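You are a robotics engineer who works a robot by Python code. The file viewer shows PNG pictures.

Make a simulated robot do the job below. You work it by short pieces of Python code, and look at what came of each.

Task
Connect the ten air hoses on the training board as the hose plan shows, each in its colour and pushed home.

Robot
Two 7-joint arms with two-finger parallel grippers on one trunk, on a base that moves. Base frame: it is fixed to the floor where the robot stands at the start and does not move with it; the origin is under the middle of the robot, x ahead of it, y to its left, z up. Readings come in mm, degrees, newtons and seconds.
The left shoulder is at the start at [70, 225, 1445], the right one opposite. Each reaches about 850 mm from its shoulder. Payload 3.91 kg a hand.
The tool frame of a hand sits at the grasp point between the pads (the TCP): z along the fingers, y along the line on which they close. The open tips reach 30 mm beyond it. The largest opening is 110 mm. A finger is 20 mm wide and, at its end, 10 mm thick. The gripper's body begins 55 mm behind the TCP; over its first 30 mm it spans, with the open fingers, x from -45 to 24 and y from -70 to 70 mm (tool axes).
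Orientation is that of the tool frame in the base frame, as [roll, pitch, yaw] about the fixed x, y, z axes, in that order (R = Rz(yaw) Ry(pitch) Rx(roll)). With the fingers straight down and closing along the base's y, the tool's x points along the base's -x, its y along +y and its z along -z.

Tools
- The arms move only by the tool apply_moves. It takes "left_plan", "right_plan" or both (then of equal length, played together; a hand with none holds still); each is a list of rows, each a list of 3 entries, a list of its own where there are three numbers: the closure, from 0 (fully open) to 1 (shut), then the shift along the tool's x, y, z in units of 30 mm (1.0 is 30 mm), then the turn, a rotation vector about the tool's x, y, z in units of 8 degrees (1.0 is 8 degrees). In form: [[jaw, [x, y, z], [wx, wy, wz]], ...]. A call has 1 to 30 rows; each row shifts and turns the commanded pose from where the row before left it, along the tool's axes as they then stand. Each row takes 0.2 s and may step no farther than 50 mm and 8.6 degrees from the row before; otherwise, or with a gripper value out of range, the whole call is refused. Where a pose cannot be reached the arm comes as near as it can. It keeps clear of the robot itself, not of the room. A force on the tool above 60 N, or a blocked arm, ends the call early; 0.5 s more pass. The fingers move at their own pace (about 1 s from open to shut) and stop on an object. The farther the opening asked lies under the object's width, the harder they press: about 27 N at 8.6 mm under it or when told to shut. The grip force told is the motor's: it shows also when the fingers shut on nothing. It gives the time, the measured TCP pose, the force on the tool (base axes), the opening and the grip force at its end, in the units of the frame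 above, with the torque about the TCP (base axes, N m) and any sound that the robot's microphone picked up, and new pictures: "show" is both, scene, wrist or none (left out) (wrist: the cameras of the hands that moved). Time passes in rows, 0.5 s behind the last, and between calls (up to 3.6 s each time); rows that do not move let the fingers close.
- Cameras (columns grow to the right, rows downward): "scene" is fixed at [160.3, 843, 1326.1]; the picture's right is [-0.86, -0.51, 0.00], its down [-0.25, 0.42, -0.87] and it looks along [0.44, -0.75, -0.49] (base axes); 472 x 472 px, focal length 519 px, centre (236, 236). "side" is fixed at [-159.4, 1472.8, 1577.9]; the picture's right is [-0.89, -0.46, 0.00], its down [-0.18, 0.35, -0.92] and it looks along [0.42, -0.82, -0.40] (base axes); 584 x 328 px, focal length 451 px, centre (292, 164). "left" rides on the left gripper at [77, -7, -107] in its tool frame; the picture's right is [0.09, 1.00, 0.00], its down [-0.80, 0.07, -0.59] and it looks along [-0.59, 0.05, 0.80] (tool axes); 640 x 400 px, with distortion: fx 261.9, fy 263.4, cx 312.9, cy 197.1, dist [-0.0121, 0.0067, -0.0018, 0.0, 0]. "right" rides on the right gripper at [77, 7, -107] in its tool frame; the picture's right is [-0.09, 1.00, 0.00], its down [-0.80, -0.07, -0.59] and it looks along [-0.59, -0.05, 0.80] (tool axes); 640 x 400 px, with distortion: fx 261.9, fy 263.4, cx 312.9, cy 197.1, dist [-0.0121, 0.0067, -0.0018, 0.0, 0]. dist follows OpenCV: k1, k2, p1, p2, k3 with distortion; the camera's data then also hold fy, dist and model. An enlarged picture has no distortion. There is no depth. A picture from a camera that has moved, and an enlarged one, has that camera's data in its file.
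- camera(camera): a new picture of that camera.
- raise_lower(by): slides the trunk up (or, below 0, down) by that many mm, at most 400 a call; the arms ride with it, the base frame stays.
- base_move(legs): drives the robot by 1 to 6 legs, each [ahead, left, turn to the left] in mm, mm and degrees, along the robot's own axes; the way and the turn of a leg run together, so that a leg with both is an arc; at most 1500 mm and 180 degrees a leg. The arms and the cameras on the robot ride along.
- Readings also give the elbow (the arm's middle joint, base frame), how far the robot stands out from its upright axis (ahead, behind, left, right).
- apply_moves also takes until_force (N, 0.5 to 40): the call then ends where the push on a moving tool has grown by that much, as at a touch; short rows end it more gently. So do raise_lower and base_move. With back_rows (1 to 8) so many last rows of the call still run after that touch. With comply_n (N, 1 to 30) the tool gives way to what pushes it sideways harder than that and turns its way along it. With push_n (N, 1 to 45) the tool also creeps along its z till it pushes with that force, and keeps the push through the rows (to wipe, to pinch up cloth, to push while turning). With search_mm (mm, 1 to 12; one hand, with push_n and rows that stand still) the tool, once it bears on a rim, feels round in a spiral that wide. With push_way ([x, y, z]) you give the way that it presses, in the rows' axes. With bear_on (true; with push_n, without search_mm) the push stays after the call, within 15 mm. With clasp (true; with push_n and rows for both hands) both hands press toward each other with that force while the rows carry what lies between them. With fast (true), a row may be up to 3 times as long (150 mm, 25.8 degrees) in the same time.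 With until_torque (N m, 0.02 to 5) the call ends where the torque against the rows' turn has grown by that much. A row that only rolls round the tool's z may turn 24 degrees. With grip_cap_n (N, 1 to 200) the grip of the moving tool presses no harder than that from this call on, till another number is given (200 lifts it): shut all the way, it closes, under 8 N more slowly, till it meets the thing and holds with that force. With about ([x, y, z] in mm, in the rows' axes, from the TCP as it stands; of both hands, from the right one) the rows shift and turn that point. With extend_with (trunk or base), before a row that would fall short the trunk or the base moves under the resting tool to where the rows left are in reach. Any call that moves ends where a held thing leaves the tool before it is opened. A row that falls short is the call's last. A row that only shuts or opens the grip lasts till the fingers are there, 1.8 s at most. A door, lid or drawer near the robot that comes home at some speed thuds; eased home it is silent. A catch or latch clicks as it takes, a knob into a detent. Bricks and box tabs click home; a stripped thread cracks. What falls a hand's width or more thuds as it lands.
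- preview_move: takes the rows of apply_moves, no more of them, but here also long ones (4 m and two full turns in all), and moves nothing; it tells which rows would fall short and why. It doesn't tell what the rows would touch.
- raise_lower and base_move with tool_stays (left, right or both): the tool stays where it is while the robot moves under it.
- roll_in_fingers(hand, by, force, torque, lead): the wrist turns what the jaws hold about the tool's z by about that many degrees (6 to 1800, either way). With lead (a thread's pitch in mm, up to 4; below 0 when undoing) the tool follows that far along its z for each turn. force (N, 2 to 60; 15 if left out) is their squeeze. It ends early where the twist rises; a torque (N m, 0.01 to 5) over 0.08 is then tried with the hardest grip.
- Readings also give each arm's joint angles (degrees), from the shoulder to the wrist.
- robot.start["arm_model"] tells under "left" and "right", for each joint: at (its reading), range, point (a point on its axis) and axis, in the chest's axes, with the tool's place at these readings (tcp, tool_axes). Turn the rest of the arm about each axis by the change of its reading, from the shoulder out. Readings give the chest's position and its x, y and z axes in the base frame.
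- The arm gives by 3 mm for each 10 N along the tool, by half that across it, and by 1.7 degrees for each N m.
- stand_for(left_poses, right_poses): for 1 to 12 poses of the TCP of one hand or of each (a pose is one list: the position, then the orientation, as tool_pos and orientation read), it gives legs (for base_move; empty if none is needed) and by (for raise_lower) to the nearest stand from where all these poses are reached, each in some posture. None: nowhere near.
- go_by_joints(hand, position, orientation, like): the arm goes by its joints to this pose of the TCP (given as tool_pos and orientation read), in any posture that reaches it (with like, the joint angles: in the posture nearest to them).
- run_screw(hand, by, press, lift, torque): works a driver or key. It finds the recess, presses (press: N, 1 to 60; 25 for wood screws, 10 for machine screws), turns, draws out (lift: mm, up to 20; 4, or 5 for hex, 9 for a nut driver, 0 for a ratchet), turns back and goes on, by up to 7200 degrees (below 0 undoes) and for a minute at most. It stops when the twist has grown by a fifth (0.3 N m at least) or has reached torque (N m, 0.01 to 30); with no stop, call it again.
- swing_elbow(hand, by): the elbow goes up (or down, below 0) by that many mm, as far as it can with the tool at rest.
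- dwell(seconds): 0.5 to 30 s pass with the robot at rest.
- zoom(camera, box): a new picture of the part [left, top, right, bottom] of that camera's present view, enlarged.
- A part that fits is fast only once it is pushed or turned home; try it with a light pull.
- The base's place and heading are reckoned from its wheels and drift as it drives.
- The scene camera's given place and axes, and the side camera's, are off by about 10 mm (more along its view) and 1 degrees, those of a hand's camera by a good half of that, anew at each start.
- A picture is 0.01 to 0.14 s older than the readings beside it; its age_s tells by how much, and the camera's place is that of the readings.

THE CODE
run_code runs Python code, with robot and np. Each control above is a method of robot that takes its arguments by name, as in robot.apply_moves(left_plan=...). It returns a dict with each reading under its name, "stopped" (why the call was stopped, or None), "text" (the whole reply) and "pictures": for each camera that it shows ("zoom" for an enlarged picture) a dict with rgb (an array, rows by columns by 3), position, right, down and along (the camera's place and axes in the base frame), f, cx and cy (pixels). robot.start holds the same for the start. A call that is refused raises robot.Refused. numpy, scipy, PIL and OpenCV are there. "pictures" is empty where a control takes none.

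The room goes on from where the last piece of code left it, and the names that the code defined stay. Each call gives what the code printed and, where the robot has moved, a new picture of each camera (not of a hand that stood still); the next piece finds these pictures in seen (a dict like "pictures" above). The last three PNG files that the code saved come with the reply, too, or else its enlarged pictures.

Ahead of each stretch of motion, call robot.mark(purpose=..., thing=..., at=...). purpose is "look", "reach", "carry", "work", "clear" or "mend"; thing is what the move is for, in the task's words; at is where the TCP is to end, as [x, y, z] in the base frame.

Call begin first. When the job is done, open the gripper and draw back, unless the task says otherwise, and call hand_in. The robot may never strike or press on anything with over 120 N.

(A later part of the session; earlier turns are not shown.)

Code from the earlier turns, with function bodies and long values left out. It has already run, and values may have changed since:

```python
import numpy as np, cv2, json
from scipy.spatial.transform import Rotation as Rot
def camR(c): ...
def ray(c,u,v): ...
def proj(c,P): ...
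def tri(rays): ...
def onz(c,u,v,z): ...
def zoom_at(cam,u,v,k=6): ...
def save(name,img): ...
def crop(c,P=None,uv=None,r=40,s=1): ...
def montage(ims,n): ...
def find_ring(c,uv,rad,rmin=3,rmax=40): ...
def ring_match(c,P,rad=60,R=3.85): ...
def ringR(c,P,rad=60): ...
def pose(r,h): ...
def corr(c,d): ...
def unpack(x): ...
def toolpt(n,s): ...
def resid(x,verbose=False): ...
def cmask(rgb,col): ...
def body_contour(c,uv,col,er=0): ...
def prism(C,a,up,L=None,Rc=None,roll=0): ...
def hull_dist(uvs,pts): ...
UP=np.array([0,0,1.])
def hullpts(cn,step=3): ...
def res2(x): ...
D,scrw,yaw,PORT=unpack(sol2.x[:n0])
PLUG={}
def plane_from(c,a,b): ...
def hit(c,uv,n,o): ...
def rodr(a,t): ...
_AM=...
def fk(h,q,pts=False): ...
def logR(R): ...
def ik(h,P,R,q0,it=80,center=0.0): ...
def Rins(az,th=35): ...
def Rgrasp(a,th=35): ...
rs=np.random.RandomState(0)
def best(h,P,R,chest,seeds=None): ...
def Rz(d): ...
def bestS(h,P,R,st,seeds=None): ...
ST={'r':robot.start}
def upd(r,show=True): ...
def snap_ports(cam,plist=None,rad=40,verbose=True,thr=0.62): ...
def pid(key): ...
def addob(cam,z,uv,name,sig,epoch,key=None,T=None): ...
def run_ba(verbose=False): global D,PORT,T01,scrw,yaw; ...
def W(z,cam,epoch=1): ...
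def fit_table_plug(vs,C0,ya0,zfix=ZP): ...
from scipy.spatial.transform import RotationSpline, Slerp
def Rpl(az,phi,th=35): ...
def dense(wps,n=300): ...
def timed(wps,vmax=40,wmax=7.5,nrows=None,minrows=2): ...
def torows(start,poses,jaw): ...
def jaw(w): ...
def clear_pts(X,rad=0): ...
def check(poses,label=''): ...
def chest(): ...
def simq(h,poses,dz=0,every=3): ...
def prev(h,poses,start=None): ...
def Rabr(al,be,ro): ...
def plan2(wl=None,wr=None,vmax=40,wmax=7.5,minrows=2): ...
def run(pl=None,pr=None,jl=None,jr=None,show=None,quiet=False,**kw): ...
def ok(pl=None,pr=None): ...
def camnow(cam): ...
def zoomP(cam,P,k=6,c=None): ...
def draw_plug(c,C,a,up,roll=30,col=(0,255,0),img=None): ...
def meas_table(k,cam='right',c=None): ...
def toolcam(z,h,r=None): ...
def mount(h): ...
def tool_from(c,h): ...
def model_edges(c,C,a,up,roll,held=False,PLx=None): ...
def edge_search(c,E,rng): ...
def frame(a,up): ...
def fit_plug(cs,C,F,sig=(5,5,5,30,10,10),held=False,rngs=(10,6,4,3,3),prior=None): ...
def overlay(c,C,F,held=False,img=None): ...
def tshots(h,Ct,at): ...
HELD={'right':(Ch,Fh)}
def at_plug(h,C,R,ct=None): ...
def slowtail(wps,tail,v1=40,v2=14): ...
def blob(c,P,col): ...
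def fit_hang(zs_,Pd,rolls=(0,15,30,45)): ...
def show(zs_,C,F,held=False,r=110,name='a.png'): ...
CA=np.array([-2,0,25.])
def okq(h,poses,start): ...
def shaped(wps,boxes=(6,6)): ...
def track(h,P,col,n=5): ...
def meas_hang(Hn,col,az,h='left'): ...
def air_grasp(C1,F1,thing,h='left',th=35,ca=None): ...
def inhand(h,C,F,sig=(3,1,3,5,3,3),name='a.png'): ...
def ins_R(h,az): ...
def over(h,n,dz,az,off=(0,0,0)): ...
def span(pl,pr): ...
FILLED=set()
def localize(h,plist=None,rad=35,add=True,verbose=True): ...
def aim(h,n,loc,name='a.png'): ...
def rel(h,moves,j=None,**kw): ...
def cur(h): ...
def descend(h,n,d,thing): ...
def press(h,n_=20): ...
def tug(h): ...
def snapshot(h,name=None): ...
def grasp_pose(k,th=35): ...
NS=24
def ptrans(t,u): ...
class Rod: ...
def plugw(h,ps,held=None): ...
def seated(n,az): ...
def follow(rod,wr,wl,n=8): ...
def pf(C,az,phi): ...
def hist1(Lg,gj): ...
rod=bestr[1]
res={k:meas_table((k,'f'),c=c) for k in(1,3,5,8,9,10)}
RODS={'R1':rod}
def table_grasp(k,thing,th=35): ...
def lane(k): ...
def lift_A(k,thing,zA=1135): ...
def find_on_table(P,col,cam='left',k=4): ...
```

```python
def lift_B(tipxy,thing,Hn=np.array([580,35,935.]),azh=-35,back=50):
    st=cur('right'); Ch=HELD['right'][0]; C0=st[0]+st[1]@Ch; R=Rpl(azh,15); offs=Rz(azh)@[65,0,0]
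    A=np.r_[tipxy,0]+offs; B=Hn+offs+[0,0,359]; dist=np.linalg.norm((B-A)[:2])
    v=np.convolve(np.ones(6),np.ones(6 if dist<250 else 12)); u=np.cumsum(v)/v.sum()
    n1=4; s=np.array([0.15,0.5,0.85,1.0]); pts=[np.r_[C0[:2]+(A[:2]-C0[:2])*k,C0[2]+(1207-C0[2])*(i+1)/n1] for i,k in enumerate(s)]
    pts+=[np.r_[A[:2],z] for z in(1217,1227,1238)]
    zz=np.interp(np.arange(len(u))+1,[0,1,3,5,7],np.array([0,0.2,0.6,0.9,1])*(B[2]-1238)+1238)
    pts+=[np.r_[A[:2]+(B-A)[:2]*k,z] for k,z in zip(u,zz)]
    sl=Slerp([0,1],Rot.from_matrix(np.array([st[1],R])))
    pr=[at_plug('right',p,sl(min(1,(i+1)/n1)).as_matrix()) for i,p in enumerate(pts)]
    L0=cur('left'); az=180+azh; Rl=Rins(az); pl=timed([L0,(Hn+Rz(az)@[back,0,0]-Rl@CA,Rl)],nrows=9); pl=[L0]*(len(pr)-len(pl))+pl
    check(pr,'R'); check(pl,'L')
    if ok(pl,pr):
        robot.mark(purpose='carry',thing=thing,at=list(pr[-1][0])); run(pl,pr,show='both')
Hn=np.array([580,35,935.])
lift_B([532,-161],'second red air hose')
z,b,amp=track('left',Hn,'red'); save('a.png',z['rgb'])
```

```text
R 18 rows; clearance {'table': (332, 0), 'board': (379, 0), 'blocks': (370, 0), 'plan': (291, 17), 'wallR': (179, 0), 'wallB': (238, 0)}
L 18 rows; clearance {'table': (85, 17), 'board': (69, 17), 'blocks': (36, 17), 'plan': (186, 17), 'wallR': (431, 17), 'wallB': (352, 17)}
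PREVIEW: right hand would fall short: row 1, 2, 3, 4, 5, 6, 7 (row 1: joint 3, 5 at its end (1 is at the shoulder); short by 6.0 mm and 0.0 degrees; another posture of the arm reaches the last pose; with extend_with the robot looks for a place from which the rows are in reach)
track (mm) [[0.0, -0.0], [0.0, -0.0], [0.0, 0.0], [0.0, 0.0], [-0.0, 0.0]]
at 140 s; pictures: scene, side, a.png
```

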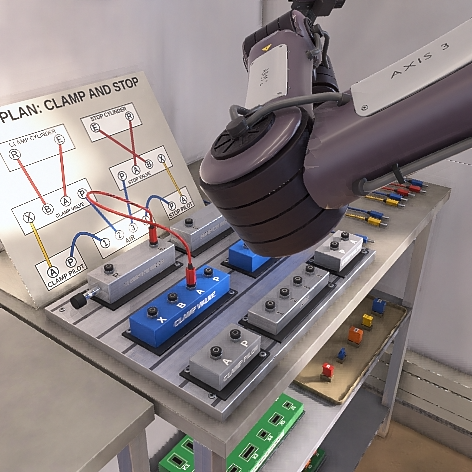

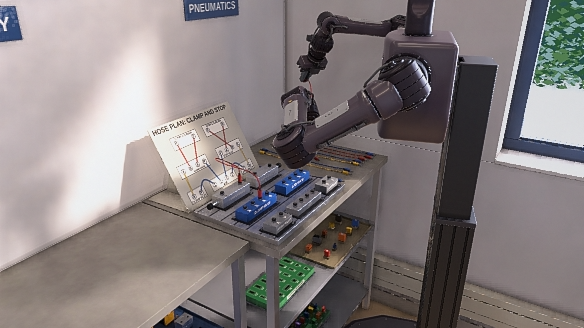

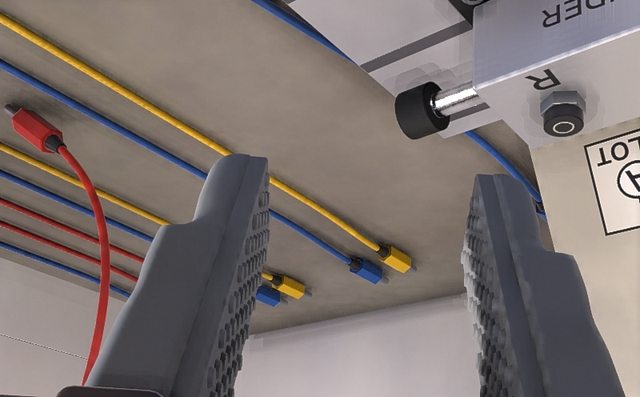

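```python
def liftB_plan(tipxy,az1,ph1,Hn,azh):
    st=cur('right'); Ch=HELD['right'][0]; C0=st[0]+st[1]@Ch
    offs=lambda az,ph:Rz(az)@[65+(ph-15)*0.1,0,0]+[0,0,359-(ph-15)*0.6]
    A=np.r_[tipxy,866]; dist=np.linalg.norm((Hn-A)[:2])
    v=np.convolve(np.ones(6),np.ones(6 if dist<250 else 12)); u=np.cumsum(v)/v.sum()
    R1=Rpl(az1,ph1); sl=Slerp([0,1],Rot.from_matrix(np.array([st[1],R1]))); E=A+offs(az1,ph1)-[0,0,18]
    pr=[at_plug('right',np.r_[C0[:2]+(E-C0)[:2]*k,C0[2]+(E-C0)[2]*(i+1)/4],sl(kk).as_matrix()) for i,(k,kk) in enumerate(zip([0.12,0.45,0.82,1.0],[0.25,0.6,0.9,1]))]
    pr+=[at_plug('right',E+[0,0,z],R1) for z in(10,20,31)]
    zz=np.interp(np.arange(len(u))+1,[0,1,3,5,7],np.array([0,0.2,0.6,0.9,1])*(Hn[2]-879)+879)
    for k,z in zip(u,zz):
        az,ph=az1+(azh-az1)*k,ph1+(15-ph1)*k
        pr.append(at_plug('right',np.r_[(A+(Hn-A)*k)[:2],z]+offs(az,ph),Rpl(az,ph)))
    return pr
R0=cur('right')
for az1,ph1 in((-25,15),(-15,15),(-5,15),(-15,5),(-25,5),(-25,30),(-15,30)):
    pr=liftB_plan([532,-161],az1,ph1,Hn,-35); print(az1,ph1,okq('right',pr,R0)[1][:150])
```

```text
-25 15 right hand would fall short: row 2, 3, 4, 5, 6, 7 (row 2: joint 3, 5 at its end (1 is at the shoulder); short by 21.0 mm and 4.0 degrees; another post
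-15 15 right hand would fall short: row 2, 3, 4, 5, 6, 7 (row 2: joint 3, 5 at its end (1 is at the shoulder); short by 20.0 mm and 7.0 degrees; another post
-5 15 right hand would fall short: row 2, 3, 4, 5, 6, 7, 8, 9, 10, 11, 12 (row 2: joint 3, 5 at its end (1 is at the shoulder); short by 20.0 mm and 10.0 de
-15 5 right hand would fall short: row 2, 3, 4, 5, 7 (row 2: joint 3, 5 at its end (1 is at the shoulder); short by 22.0 mm and 8.0 degrees; another posture
-25 5 right hand would fall short: row 1, 2, 3, 4, 5, 6, 7 (row 1: joint 3, 5 at its end (1 is at the shoulder); short by 4.0 mm and 1.0 degrees; another po
-25 30 right hand would fall short: row 2, 3, 4, 5, 6, 7 (row 2: joint 3, 5 at its end (1 is at the shoulder); short by 17.0 mm and 6.0 degrees; another post
-15 30 right hand would fall short: row 2, 3, 4, 5, 6, 7, 8, 9, 10, 11, 12 (row 2: joint 3, 5 at its end (1 is at the shoulder); short by 16.0 mm and 8.0 deg
at 140 s; pictures: scene, side
```

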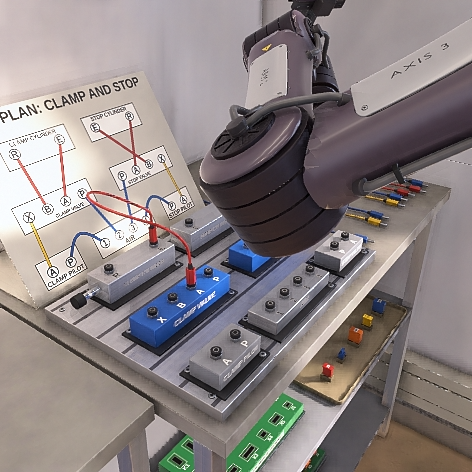

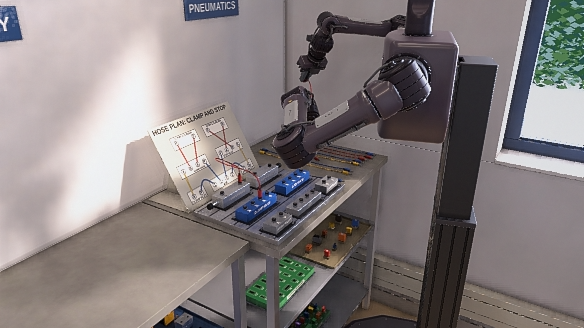

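```python
found=None
for x in(545,555,565,575,582):
    for az1,ph1 in((-25,15),(-30,25),(-35,35)):
        pr=liftB_plan([x,-163],az1,ph1,Hn,-35)
        if okq('right',pr,R0)[0]: found=(x,az1,ph1,pr); break
    if found: break
print(found[:3]); pr=found[3]; check(pr)
robot.mark(purpose='carry',thing='second red air hose',at=list(pr[-1][0])); run(pr=pr,show='both')
z,b,amp=track('left',Hn,'red'); save('a.png',z['rgb'])
```

```text
Traceback (most recent call last):
  File "code63", line 8, in <module>
    print(found[:3]); pr=found[3]; check(pr)
          ~~~~~^^^^
TypeError: 'NoneType' object is not subscriptable
at 140 s; pictures: scene, side
```

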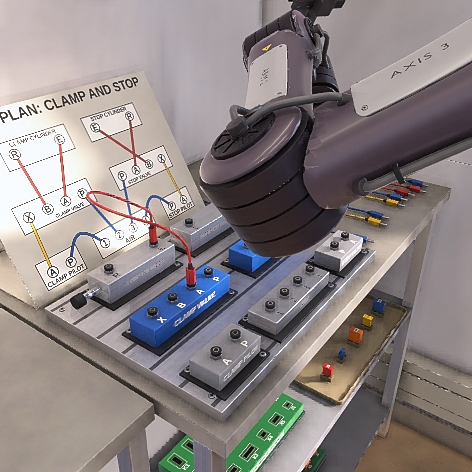

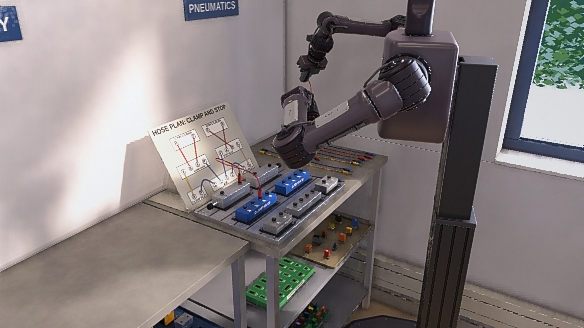

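```python
def manifold(h,P,R,n=60,dz=0):
    c,Rc=chest(); c=c+[0,0,dz]; rng=_AM[h]['rng']; sols=[]
    for i in range(n):
        q0=rs.uniform(rng[:,0],rng[:,1]); q0[3]=100
        q,err,mg,ps=ik(h,Rc.T@(P-c),Rc.T@R,q0,it=60)
        if err<1 and all(np.abs(q-s[0]).max()>14 for s in sols): sols.append((q,mg,Rc@ps[3]+c))
    sols.sort(key=lambda s:s[2][2])
    for q,mg,e in sols: print('   ',q.round(0),round(mg),e.round(0))
print('now'); manifold('right',*R0)
pr=liftB_plan([532,-161],-25,15,Hn,-35); print('liftoff'); manifold('right',*pr[6]); print('end'); manifold('right',*pr[-1])
for x in(565,582,600): print(x,okq('right',liftB_plan([x,-163],-25,15,Hn,-35),R0)[1][:200])
```

```text
now
    [  18.   16.   30.  118.  -23. -104. -145.] 11 [ 293.  -86. 1071.]
    [  25.   10.   37.  117.  -47. -107. -133.] 8 [ 319.  -48. 1077.]
    [  11.   33.   14.  118.   28. -105. -172.] 0 [ 270. -166. 1096.]
    [  38.    0.   49.  113.  -77. -115. -119.] 0 [ 364.    8. 1108.]
    [  12.   46.    2.  115.   60. -110.  172.] 0 [ 277. -216. 1139.]
    [  16.   55.   -8.  113.   76. -114.  165.] 1 [ 285. -242. 1175.]
    [-28. 101.  35. 112. -82. -27. -17.] 2 [ 275. -293. 1390.]
    [-10. 118.   6. 115. -66. -17. -10.] 18 [ 268. -264. 1475.]
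    [131. -23. 122. 118.  32.  -3.  40.] 0 [ 365.  128. 1515.]
    [-12. 143.  -9. 117. -43.  -6.   1.] 4 [ 274. -184. 1564.]
    [153.  -2. 147. 119.   1.   1.  23.] 0 [ 320.   13. 1596.]
liftoff
    [ 20. 114.  -5. 124. -75.  -9. -22.] 9 [ 203. -290. 1457.]
    [153. -22. 124. 127.  35.   5.  18.] 1 [ 287.  109. 1584.]
    [ 11. 147. -17. 127. -40.   3. -11.] 0 [ 177. -187. 1584.]
    [170.  -7. 141. 128.  10.   8.   8.] 0 [ 231.   23. 1629.]
end
    [ 161.   24. -147.  111.  -72.   15.   17.] 0 [ 297. -104. 1595.]
565 right hand would fall short: row 2, 3, 4, 5, 6, 7 (row 2: joint 3, 5 at its end (1 is at the shoulder); short by 8.0 mm and 2.0 degrees; another posture of the arm reaches the last pose; with extend_w
582 right hand would fall short: row 6, 7 (row 6: joint 3, 5 at its end (1 is at the shoulder); short by 9.0 mm and 0.0 degrees; another posture of the arm reaches the last pose; with extend_with the robo
600 every row is in reach
at 140 s; pictures: scene, side
```

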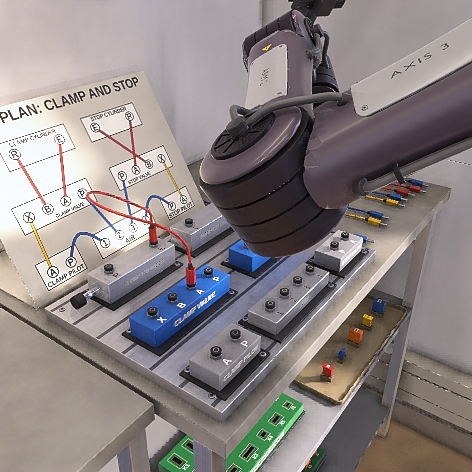

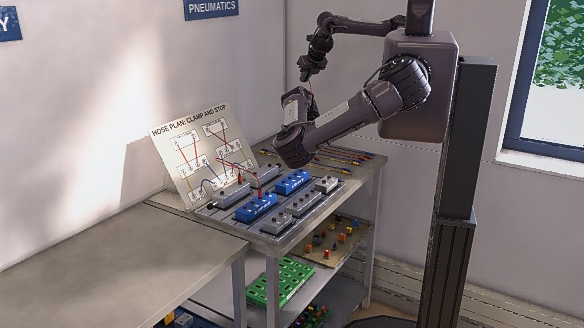

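```python
def settle(Hn,col,maxn=6):
    for i in range(maxn):
        z,b,amp=track('left',Hn,col,n=4)
        if amp<0.4: break
        ST['r']=robot.dwell(seconds=30 if amp>6 else 12)
    return z
for x in(588,594,600):
    pr=liftB_plan([x,-165],-25,15,Hn,-35)
    if okq('right',pr,R0)[0]: break
print(x); check(pr)
robot.mark(purpose='carry',thing='second red air hose',at=list(pr[-1][0])); run(pr=pr,show='both')
z=settle(Hn,'red'); save('a.png',z['rgb'])
```

```text
588
 18 rows; clearance {'table': (332, 0), 'board': (378, 0), 'blocks': (371, 0), 'plan': (291, 16), 'wallR': (178, 0), 'wallB': (222, 3)}
t 143.4 stopped: None
  left [504.7, 133.8, 1016.1] [179.9, 35.3, 134.8] F [0.6, 0.0, 0.1] w 39.6 gf 0.1 q [56.2, 12.1, -74.4, 99.5, -61.0, -42.1, 93.4] elb [314.6, 522.1, 1174.2]
  right [622.8, 5.8, 1319.5] [179.9, -40.0, -34.5] F [0.3, 0.2, -0.2] w 12.8 gf 27.8 q [155.4, 32.3, -136.0, 110.0, -83.2, 8.8, 13.5] elb [321.1, -133.0, 1564.7]
  chest [61.3, 192.5, 1334.0] base [57.5, 193.4, 11.9] {"right joints allow a turn about the tool's z of": [150.0, -180.0]}
track (mm) [[-3.9, -1.1], [4.8, 1.2], [-9.7, -4.6], [8.8, 4.5]]
track (mm) [[0.0, -0.0], [-0.0, 0.0], [0.0, 0.0], [-0.0, -0.0]]
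at 177 s; pictures: scene, right, side, a.png
```

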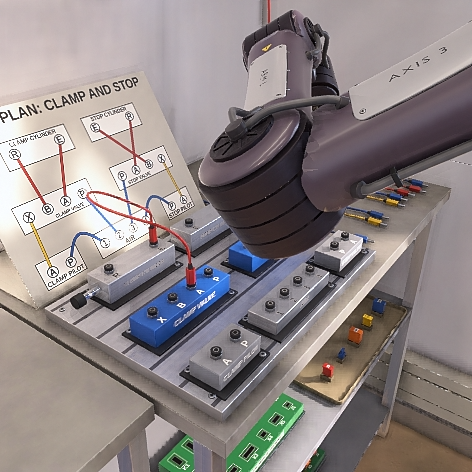

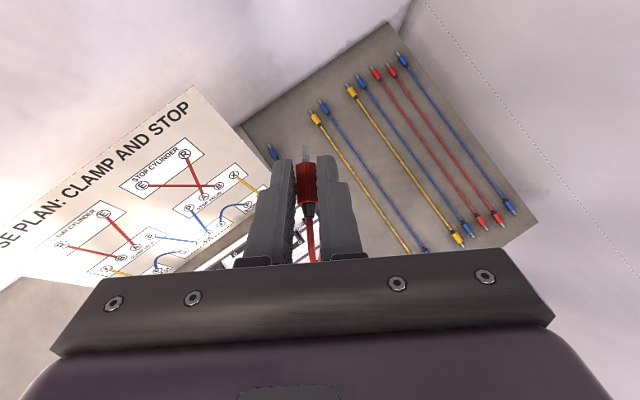

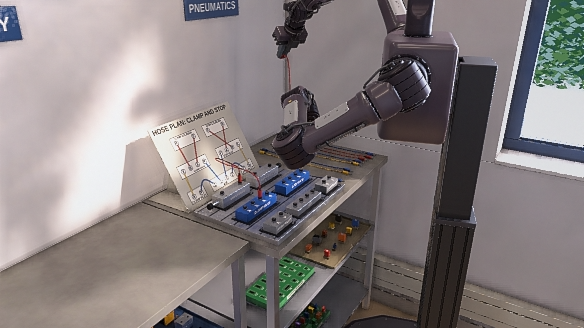

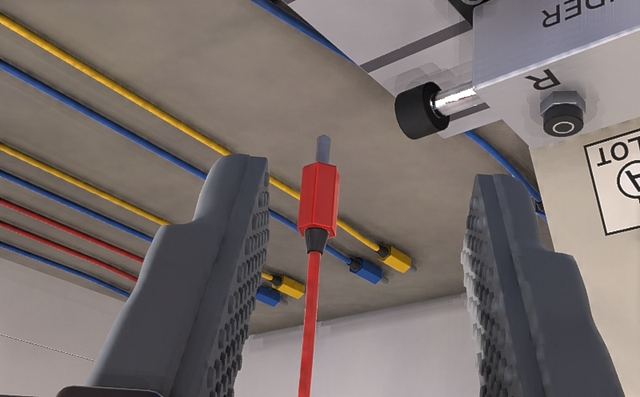

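```python
def air_grasp(C1,F1,thing,h='left',th=35,ca=None):
    ca=CA if ca is None else ca
    az=np.degrees(np.arctan2(F1[1,2],F1[0,2])); R=Rins(az,th); st=cur(h); goal=C1-R@ca
    wps=[st,(goal,R)]
    if np.linalg.norm(goal-st[0])>80: wps=[st,(goal+Rz(az)@[42,0,10],R),(goal,R)]
    pl=timed(wps,vmax=24); pl=pl+[pl[-1]]
    js=[jaw(40)]*(len(pl)-3)+[jaw(34),jaw(26),1.0]; check(pl)
    if not ok(pl=pl): return
    robot.mark(purpose='reach',thing=thing,at=list(goal))
    run(pl=pl,jl=js); p,R=cur(h)
    Cp,Fp=R.T@(C1-p),R.T@F1; print('expected in tool',Cp,Fp[:,0])
    a=Fp[:,0]*[1,0,1]; a/=np.linalg.norm(a); F=frame(a,np.array([a[2],0,-a[0]]))
    return inhand_multi(h,Cp*[1,0,1],F)
def inhand_multi(h,C,F,sig=(3,1,3,5,2.5,3),name='a.png'):
    cs=tshots(h,C,F[:,0]); out=[]
    for da in(-3,-1.5,0,1.5,3):
        Ch,Fh,info=fit_plug(cs,C+F[:,0]*da,F,sig=sig,held=True,prior=(C,F)); out.append((info['inl']*info['n'],Ch,Fh,info))
    out.sort(key=lambda t:-t[0]); _,Ch,Fh,info=out[0]
    print(h,'in hand',Ch,'angle %.1f side %.1f'%(np.degrees(np.arctan2(Fh[0,0],Fh[2,0])),np.degrees(np.arcsin(Fh[1,0]))),'tip',Ch+26*Fh[:,0],info)
    if name: save(name,overlay(cs[0],Ch,Fh,True))
    HELD[h]=(Ch,Fh); return Ch,Fh
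zl,C1,F1=meas_hang(Hn,'red',145); show([zl],C1,F1,r=130,name='b.png')
if np.linalg.norm(C1-Hn)<12: air_grasp(C1,F1,'second red air hose, second plug')
```

```text
hang [578.52  36.04 937.21] [-0.   -0.01 -1.  ] edge az 146.0 {'n': 108, 'inl': 0.9, 'med': 0.24, 'sd': array([0.81, 0.37, 1.45, 0.92, 0.6 , 0.24])}
 9 rows; clearance {'table': (87, 7), 'board': (71, 7), 'blocks': (43, 7), 'plan': (152, 8), 'wallR': (405, 7), 'wallB': (311, 7)}
t 180.3 stopped: None
  left [566.1, 45.9, 956.6] [-179.8, 35.0, 146.4] F [0.0, 0.3, 0.9] w 12.6 gf 27.1 q [55.1, -8.3, -80.9, 69.0, -43.4, -45.7, 87.3] elb [330.7, 411.9, 1168.9]
  right [621.4, 4.6, 1319.3] [179.9, -39.9, -34.6] F [0.0, 0.5, -0.8] w 12.8 gf 26.9 q [155.4, 32.3, -135.9, 110.0, -83.3, 8.8, 13.5] elb [321.1, -133.0, 1564.7]
  chest [61.4, 191.1, 1335.2] base [57.5, 193.4, 11.9] {"left joints allow a turn about the tool's z of": [140.0, -70.0]}
expected in tool [-2.4  -1.13 25.51] [ 0.57 -0.01  0.82]
left in hand [-2.15 -0.04 25.03] angle 34.6 side 0.3 tip [12.62  0.11 46.43] {'n': 72, 'inl': 0.9, 'med': 0.28, 'sd': array([0.38, 0.05, 0.73, 0.86, 0.58, 0.14])}
at 180 s; pictures: scene, left, side, b.png, a.png
```

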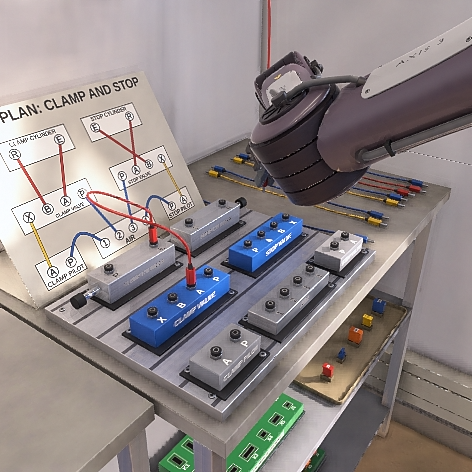

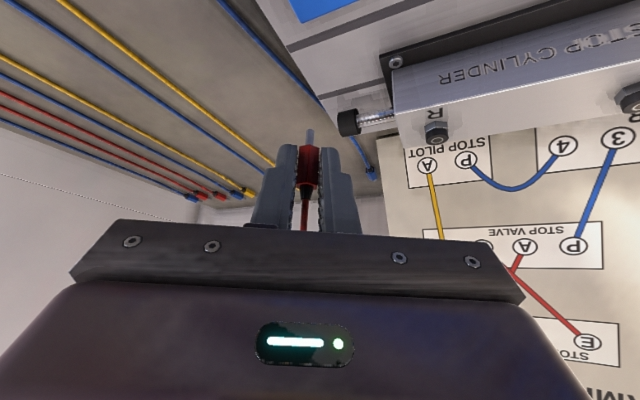

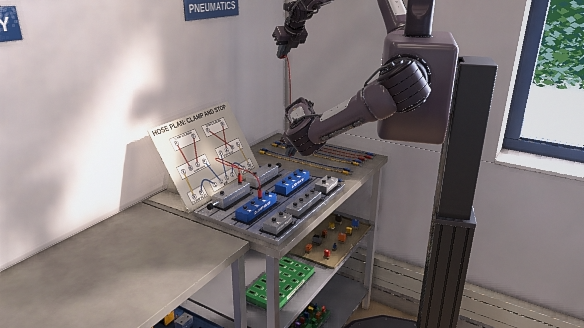

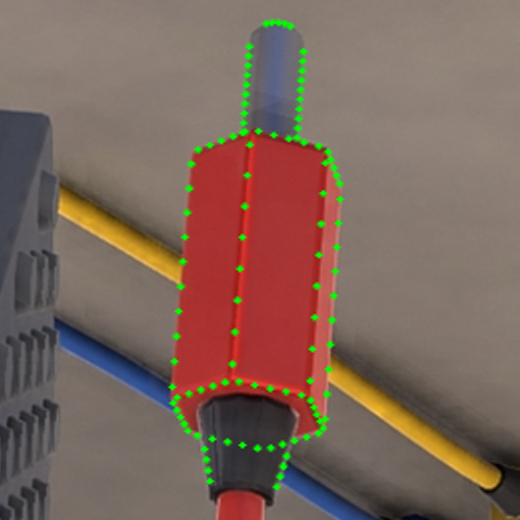

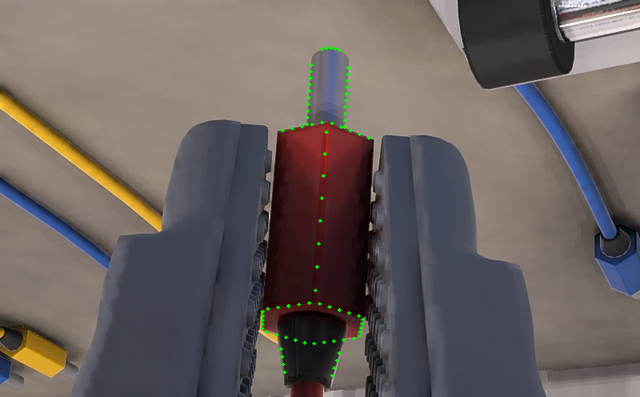

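```python
import matplotlib
```

```text
Traceback (most recent call last):
  File "code67", line 2, in <module>
    import matplotlib
ModuleNotFoundError: No module named 'matplotlib'
at 180 s; pictures: none, as the robot has not moved
```

```python
def plot(rods,extra=(),name='m.png'):
    im=np.full((560,1260,3),255,np.uint8)
    top=lambda X:np.c_[(560-np.atleast_2d(X)[:,1])*1.1,(760-np.atleast_2d(X)[:,0])*1.1].astype(np.int32)
    fr=lambda X:np.c_[640+(560-np.atleast_2d(X)[:,1])*1.1,(1250-np.atleast_2d(X)[:,2])*1.1].astype(np.int32)
    for n,P in PORT.items():
        for f in(top,fr): cv2.circle(im,tuple(f(P)[0].tolist()),7,(0,0,0),-1 if n in FILLED else 1)
        cv2.putText(im,n,tuple((top(P)[0]+[-16,22]).tolist()),0,0.35,(0,0,0),1)
    cols=[(220,0,0),(0,150,0),(0,0,220),(200,130,0),(160,0,160),(0,160,160),(90,90,90)]
    for i,(n,X) in enumerate(rods.items()):
        X=getattr(X,'X',X)
        for f in(top,fr): cv2.polylines(im,[f(X)],False,cols[i%7],2,cv2.LINE_AA)
        cv2.putText(im,n,tuple(top(X[len(X)//2])[0].tolist()),0,0.45,cols[i%7],1)
    for z in(900,1000,1100): cv2.putText(im,str(z),(645,int((1250-z)*1.1)),0,0.4,(0,0,0),1)
    save(name,im)
L0,R0=cur('left'),cur('right')
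def simhose(stages,Lg=82,gj=0.5):
    rod=Rod(Lg,gj)
    for wr,wl,n in stages: follow(rod,[plugw('right',w) for w in wr],[plugw('left',w) for w in wl],n)
    print('twist',np.degrees(rod.tw).round(0),'mid',rod.X[NS//2].round(0)); return rod
out={'R1':RODS['R1']}
for azl,azr in((110,200),(130,200)):
    hl=Rz(azl)@[1,0,0]
    wl=[L0,at_plug('left',[560,200,1060],Rins(138)),at_plug('left',[585,400,1085],Rins(125)),over('left','CC_R',60,azl,off=hl*100),over('left','CC_R',18,azl,off=hl*45),over('left','CC_R',14,azl)]
    wr=[R0,at_plug('right',[620,120,1270],Rpl(295,45)),over('right','CV_B',240,235,off=(30,-95,0))]
    wr2=[wr[-1],over('right','CV_B',70,azr,off=(-35,-10,0)),over('right','CV_B',-14,azr)]
    out['%d/%d'%(azl,azr)]=simhose([(wr,wl,10),(wr2,[over('left','CC_R',-14,azl)],7)])
plot(out)
azl=110; hl=Rz(azl)@[1,0,0]
wl=[L0,at_plug('left',[560,200,1060],Rins(138)),at_plug('left',[585,400,1085],Rins(125)),over('left','CC_R',60,azl,off=hl*100),over('left','CC_R',18,azl,off=hl*45),over('left','CC_R',14,azl)]
pl,pr=plan2(wl,wr,vmax=34); check(pl,'L'); check(pr,'R'); span(pl,pr); print(ok(pl,pr))
```

```text
twist -117.0 mid [ 580.  495. 1013.]
twist -134.0 mid [ 577.  495. 1011.]
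L 22 rows; clearance {'table': (96, 20), 'board': (80, 20), 'blocks': (41, 21), 'plan': (114, 21), 'wallR': (415, 0), 'wallB': (235, 21)}
R 22 rows; clearance {'table': (315, 21), 'board': (299, 21), 'blocks': (264, 21), 'plan': (284, 9), 'wallR': (388, 0), 'wallB': (235, 8)}
span [336, 318, 295, 273, 254, 239, 231, 228, 227, 228, 231, 236, 243, 255, 272, 288, 303, 305, 291, 273, 261, 255]
True
at 180 s; pictures: scene, side, m.png
```

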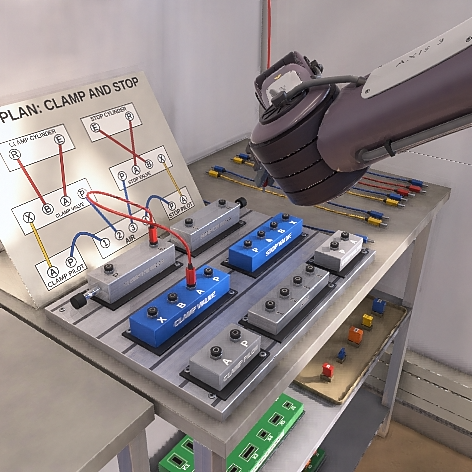

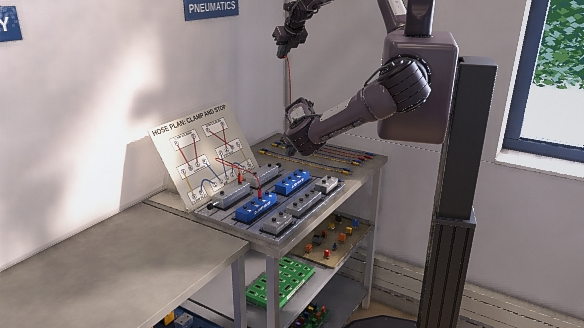

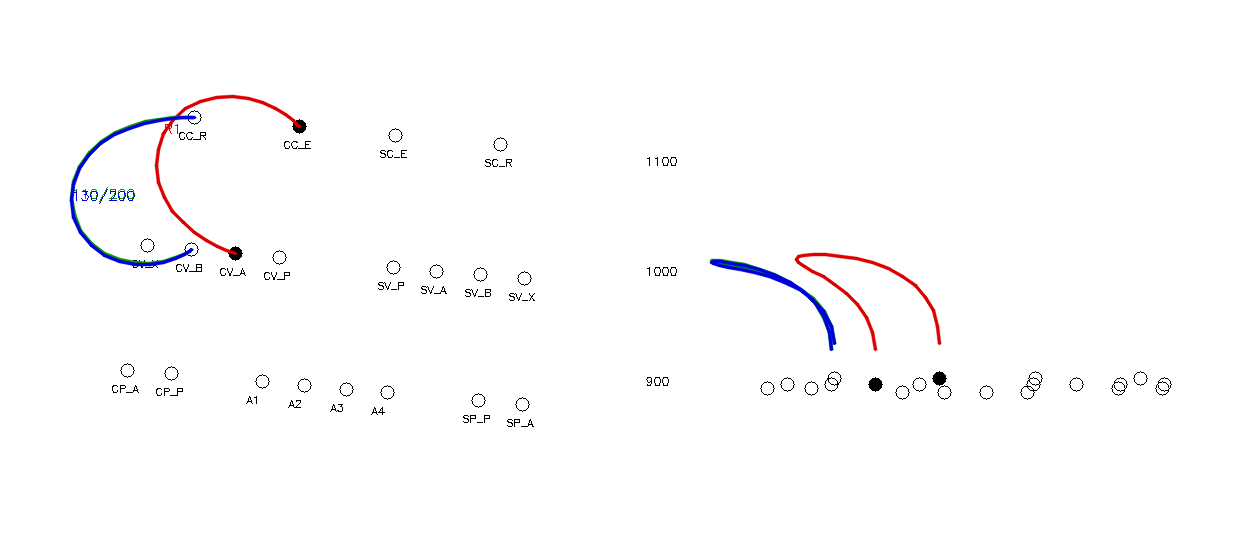

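```python
robot.mark(purpose='carry',thing='second red air hose to clamp cylinder R',at=list(pl[-1][0]))
run(pl,pr,show='both')
def look(h,n,plist=None):
    inhand(h,*HELD[h],sig=(1,1,1,3,1.5,2),name=None)
    loc=localize(h,plist,verbose=False); d,ax=aim(h,n,loc)
    p,R,o=loc; z=zoom_at(h,308,145,k=4); c=toolcam(z,h); im=overlay(c,*HELD[h],True); Pt=R.T@(PORT[n]-p); cv2.circle(im,tuple(int(round(v)) for v in proj(c,Pt)),2,(255,0,255),-1); save('b.png',im)
    return d
d=look('left','CC_R')
```

```text
t 185.9 stopped: None
  left [648.3, 398.2, 965.3] [-179.6, 34.4, 110.1] F [-0.2, 0.3, -0.1] w 12.6 gf 26.8 q [67.9, 24.3, -73.7, 53.5, -64.9, 9.4, 31.3] elb [314.5, 586.8, 1231.8]
  right [552.7, 273.3, 1181.1] [-178.8, 33.7, -124.3] F [-0.4, 0.1, -1.5] w 12.8 gf 27.5 q [118.8, 36.0, -108.6, 116.0, -52.3, -1.4, 129.0] elb [422.8, -123.2, 1450.0]
  chest [62.6, 195.1, 1331.6] base [57.5, 193.4, 11.9] {"left joints allow a turn about the tool's z of": [250.0, -160.0], "right joints allow a turn about the tool's z of": [50.0, -310.0]}
left in hand [-2.05 -0.02 24.88] angle 34.6 side 0.3 tip [12.7   0.13 46.3 ] {'n': 72, 'inl': 0.9, 'med': 0.39, 'sd': array([0.3 , 0.05, 0.57, 0.82, 0.48, 0.16])}
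loc left ['CC_R', 'SC_R', 'SC_E', 'CV_P', 'CV_B', 'SV_X', 'SV_B', 'SV_A', 'SV_P', 'SP_A'] corr [-0.65 -0.02 -0.74 -0.09  0.15 -0.06] res [0.2 0.2 0.1 0.2 0.3 0.4 0.3 0.2 0.4 0.2] sd [0.11 0.15 0.17]
tip->port (base) [  0.52   0.37 -12.98] plug axis [-0.  0. -1.]
at 186 s; pictures: scene, right, left, side, b.png
```

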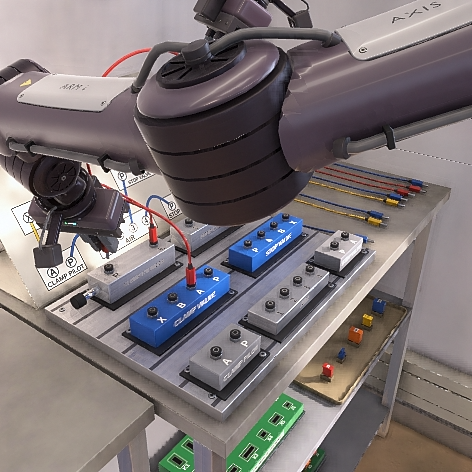

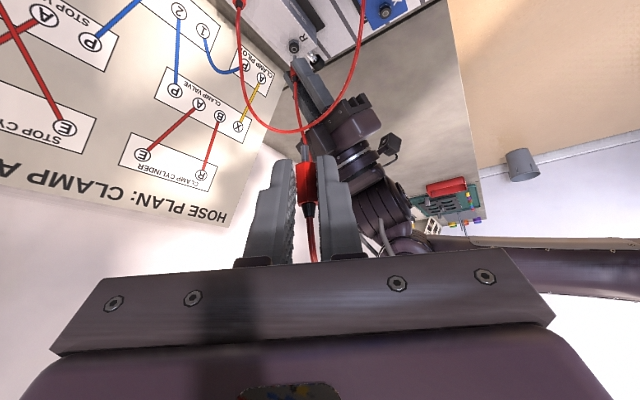

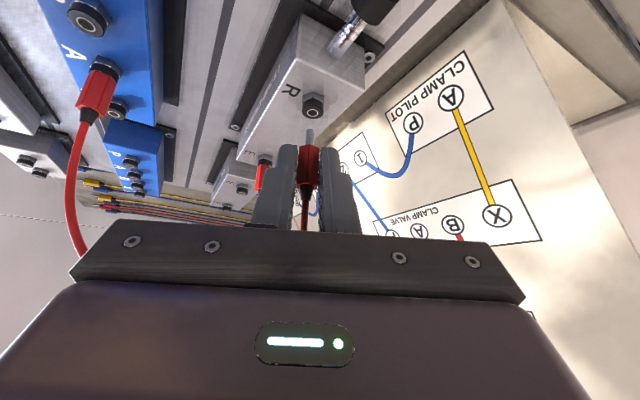

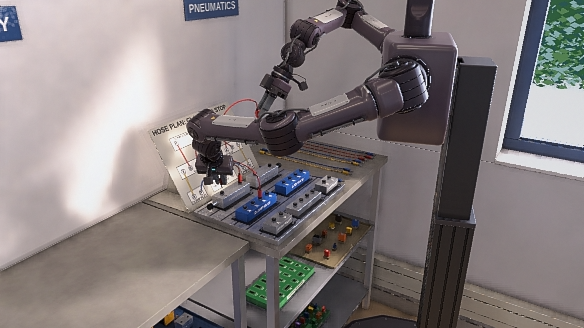

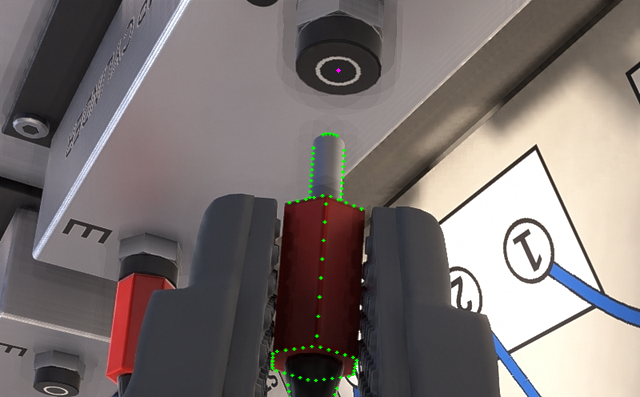

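```python
def tug(h):
    F=np.array(ST['r'][h+'_force']); up=(F[2]+6.5)/1.7
    return rel(h,[[0,0,up/3]]*3+[[0,0,0]]*2)
def seat(h,n,d,thing):
    dep=descend(h,n,d,thing); ims=[snapshot(h)]; done=False
    if dep>6:
        r=press(h); ims.append(snapshot(h))
        if r.get('heard'):
            z0=cur(h)[0][2]; r=tug(h); ims.append(snapshot(h)); done=r[h+'_force'][2]<-1.2 and cur(h)[0][2]-z0<3
    save('a.png',montage(ims,len(ims))); print('SEATED' if done else 'NOT CONFIRMED',n)
    if done: FILLED.add(n)
    return done
seat('left','CC_R',d,'second red air hose into clamp cylinder R')
```

```text
t 188.0 stop: stopped in row 7 (left hand): the force on the tool changed by as much as was asked; the commanded pose now lies on the row's line, as far along as the tool got | moved [  1.11  -0.56 -21.54] turn [ 0.05  0.25 -0.08] F [-1.5, -0.2, -1.8] T [0.01, 0.11, -0.03] w 12.6 {'stopped in row 7 (left hand)': "the force on the tool changed by as much as was asked; the commanded pose now lies on the row's line, as far along as the tool got"}
depth ~8.6
t 189.2 stop: None | moved [-0.72  0.33 -6.17] turn [-0.42 -0.47 -0.04] F [-4.7, 3.5, 15.7] T [-0.04, 0.12, -0.04] w 12.6 {'left_mean force': [-3.67, 2.61, 10.71], 'right_mean force': [0.1, -0.13, 0.02], 'heard': 'snap'}
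t 190.2 stop: None | moved [ 0.76 -0.73  0.92] turn [0.74 0.57 0.15] F [-0.6, 2.3, -9.1] T [0.19, 0.08, -0.01] w 12.6 {'left_mean force': [-1.83, 1.92, -7.18], 'right_mean force': [-0.52, 0.1, -0.31]}
SEATED CC_R
at 190 s; pictures: scene, left, side, a.png
```

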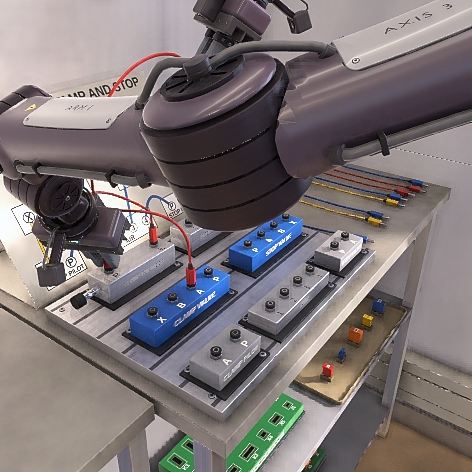

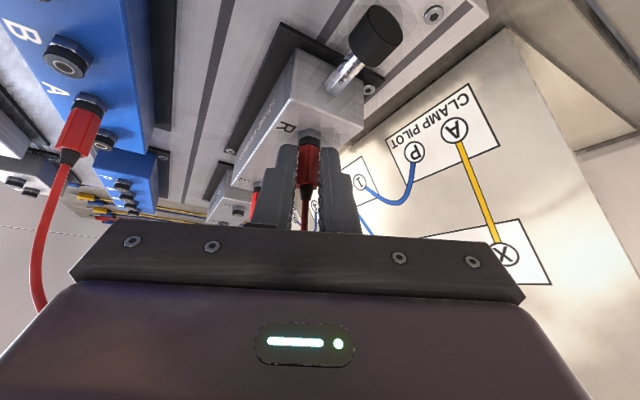

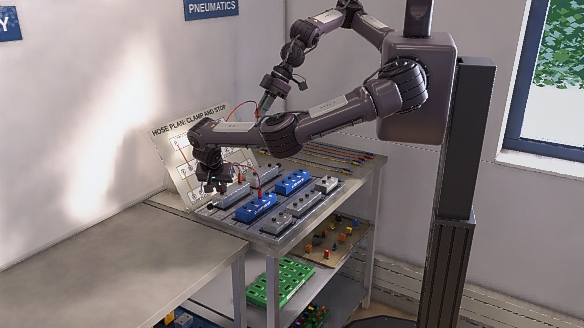

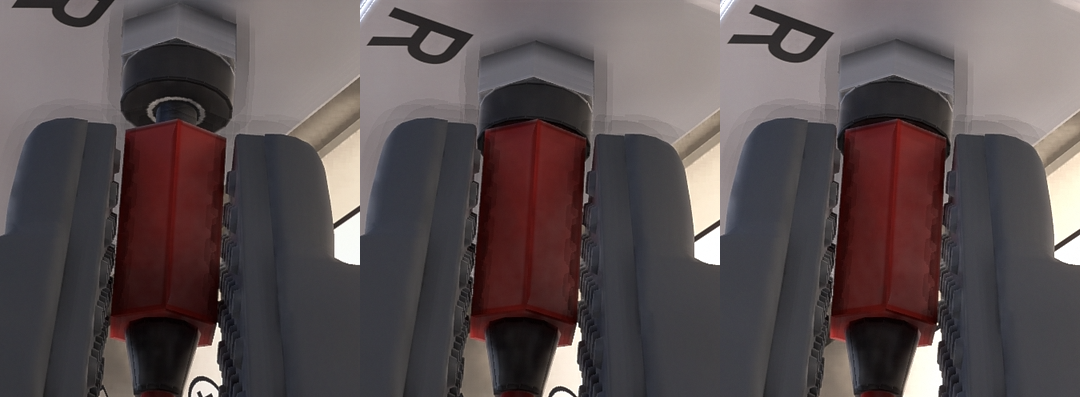

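```python
def tug(h):
    F=np.array(ST['r'][h+'_force']); up=(F[2]+4.5)/1.75
    return rel(h,[[0,0,up/3]]*3+[[0,0,0]]*2)
L0,R0=cur('left'),cur('right')
for azr in(195,205,215,225):
    hr=Rz(azr)@[1,0,0]
    wl=[L0,(L0[0]+[-14,40,25],L0[1]),(np.array([570,520,1020.]),Rins(118)),(np.array([500,560,1070.]),Rins(130))]
    wr=[R0,over('right','CV_B',110,azr+8,off=hr*55+[0,-10,0]),over('right','CV_B',30,azr,off=hr*25),over('right','CV_B',14,azr)]
    pl,pr=plan2(wl,wr,vmax=30); pl=[L0]+pl+[pl[-1]]*2; pr=[R0]*3+pr
    print(azr,len(pr),ok(pl+[pl[-1]],pr+[over('right','CV_B',-20,azr)]))
```

```text
PREVIEW: right hand would fall short: row 10, 11 (row 10: joint 5, 7 at its end (1 is at the shoulder); short by 18.0 mm and 4.0 degrees; another posture of the arm reaches the last pose; with extend_with the robot looks for a place from which the rows are in reach)
195 16 False
205 15 True
215 15 True
225 15 True
at 190 s; pictures: scene, side
```

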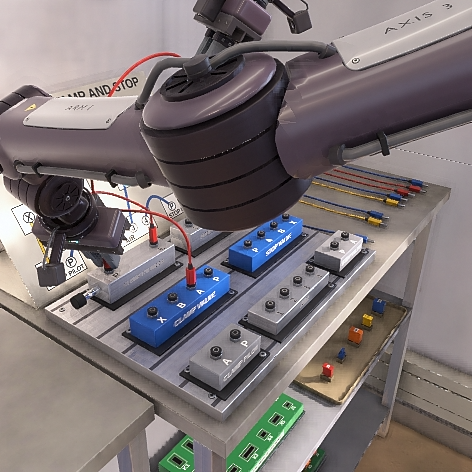

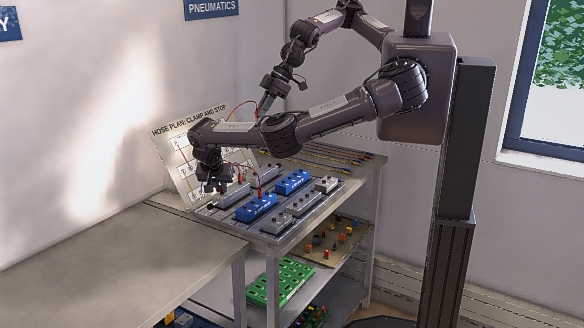

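```python
def plugclear(poses,w=12.6,skip=()):
    """least distance from the hand's boxes to seated plugs"""
    boxes=[([-10,s*w/2,0],[10,s*(w/2+10),30]) for s in(-1,1)]+[([-10,s*w/2,-55],[10,s*(w/2+16),0]) for s in(-1,1)]+[([-24,-62,-105],[24,62,-55]),([-45,-22,-95],[0,22,-55]),([67,-20,-134],[101,20,-100])]
    best=(999,None,None)
    for i,(p,R) in enumerate(poses):
        for n in FILLED:
            if n in skip: continue
            X=(PORT[n]+np.outer([0,8,16,24,28,32],UP)-p)@R; rad=np.array([7,7,7,7,4,3])
            for a,b in boxes:
                lo,hi=np.minimum(a,b),np.maximum(a,b); dd=(np.linalg.norm(np.maximum(np.maximum(lo-X,X-hi),0),axis=1)-rad).min()
                if dd<best[0]: best=(round(dd,1),n,i)
    return best
azr=205; hr=Rz(azr)@[1,0,0]
wr=[R0,over('right','CV_B',110,azr+8,off=hr*55+[0,-10,0]),over('right','CV_B',30,azr,off=hr*25),over('right','CV_B',14,azr)]
pl,pr=plan2(wl,wr,vmax=30); pl=[L0]+pl+[pl[-1]]*2; pr=[R0]*3+pr; check(pl,'L'); check(pr,'R')
print(plugclear(pr),plugclear([over('right','CV_B',-14,azr)]),plugclear([over('right','CV_B',-14,azr)],22),plugclear(pl,26,skip=['CC_R']))
if ok(pl,pr):
    robot.mark(purpose='carry',thing='second red air hose to clamp valve B',at=list(pr[-1][0]))
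    run(pl,pr,jl=[jaw(26)]*5+[jaw(40)]*(len(pl)-5),show='both'); d=look('right','CV_B')
```

```text
L 15 rows; clearance {'table': (69, 0), 'board': (53, 0), 'blocks': (14, 0), 'plan': (99, 0), 'wallR': (790, 0), 'wallB': (233, 0)}
R 15 rows; clearance {'table': (89, 14), 'board': (73, 14), 'blocks': (40, 14), 'plan': (221, 14), 'wallR': (543, 0), 'wallB': (320, 2)}
(np.float64(13.0), 'CV_A', 13) (np.float64(6.5), 'CV_A', 0) (np.float64(2.5), 'CV_A', 0) (np.float64(71.3), 'CC_E', 0)
t 196.1 stopped: None
  left [498.8, 560.3, 1070.8] [179.8, 35.7, 129.7] F [0.2, 0.5, -0.8] w 39.6 gf 0.1 q [53.9, 72.4, -54.9, 103.3, -63.1, 10.3, 55.9] elb [112.6, 723.8, 1282.9]
  right [513.7, 377.4, 959.3] [-179.0, 33.9, -154.3] F [-0.7, 0.2, -0.7] w 12.8 gf 26.9 q [77.0, 4.7, -103.3, 89.3, -61.5, -44.8, 153.8] elb [456.8, 40.7, 1263.6]
  chest [61.1, 195.9, 1334.0] base [57.5, 193.4, 11.9] {"left joints allow a turn about the tool's z of": [230.0, -120.0], "right joints allow a turn about the tool's z of": [180.0, -160.0]}
right in hand [-6.51  0.12 26.72] angle 34.5 side -0.2 tip [ 8.22  0.05 48.15] {'n': 83, 'inl': 0.87, 'med': 0.34, 'sd': array([0.28, 0.08, 0.61, 0.73, 0.54, 0.16])}
loc right ['SC_E', 'CV_P', 'CV_B', 'CV_X'] corr [-1.86 -0.47 -0.86  0.07  0.08 -0.01] res [0.1 0.1 0.1 0.2] sd [0.23 0.16 0.18]
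tip->port (base) [  2.78   0.55 -13.33] plug axis [-0.   -0.02 -1.  ]
at 196 s; pictures: scene, right, left, side, b.png
```

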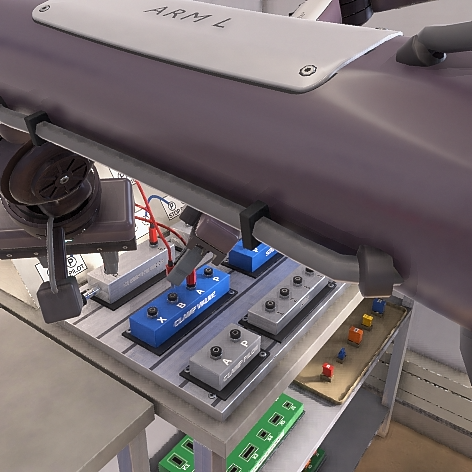

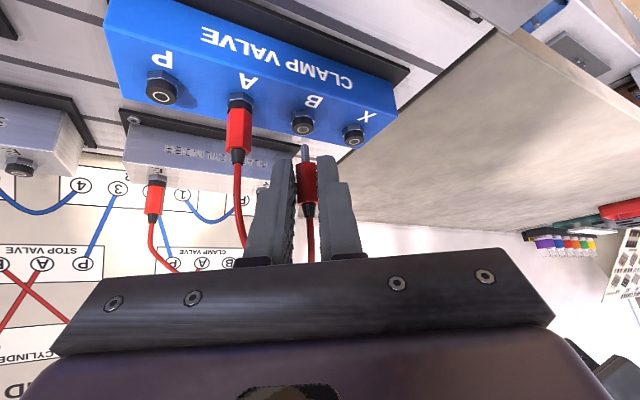

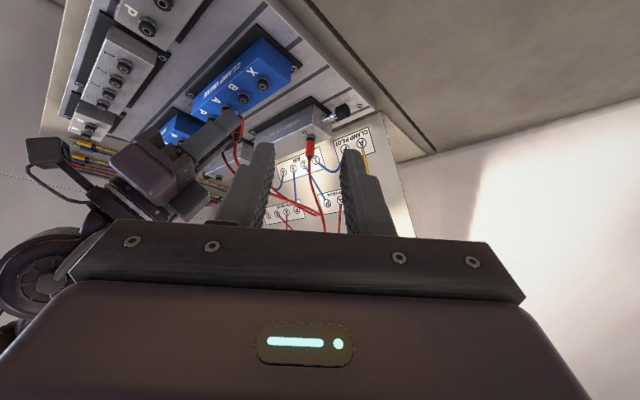

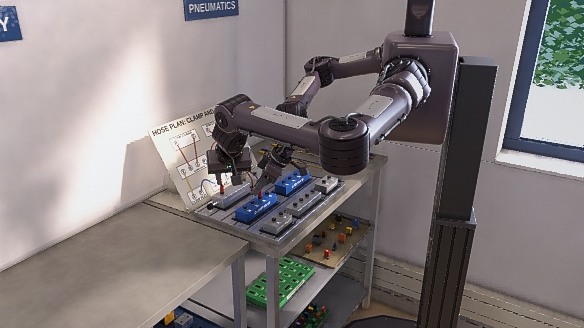

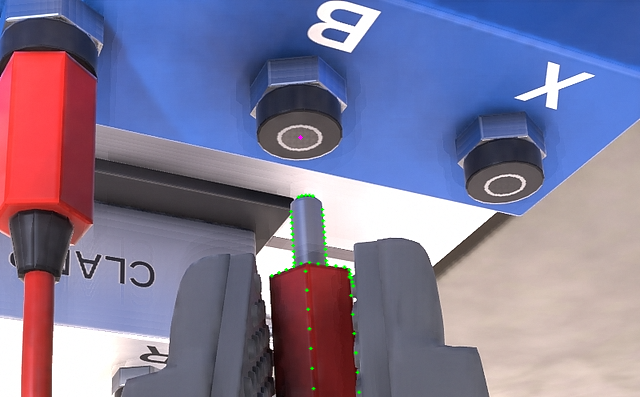

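```python
seat('right','CV_B',d,'second red air hose into clamp valve B')
```

```text
t 197.6 stop: stopped in row 5 (right hand): the force on the tool changed by as much as was asked; the commanded pose now lies on the row's line, as far along as the tool got | moved [  2.95   1.52 -12.94] turn [ 0.05  0.09 -0.03] F [0.0, 0.1, -0.5] T [-0.01, -0.03, -0.02] w 12.8 {'stopped in row 5 (right hand)': "the force on the tool changed by as much as was asked; the commanded pose now lies on the row's line, as far along as the tool got"}
depth ~-0.4
NOT CONFIRMED CV_B
at 198 s; pictures: scene, right, side, a.png
```

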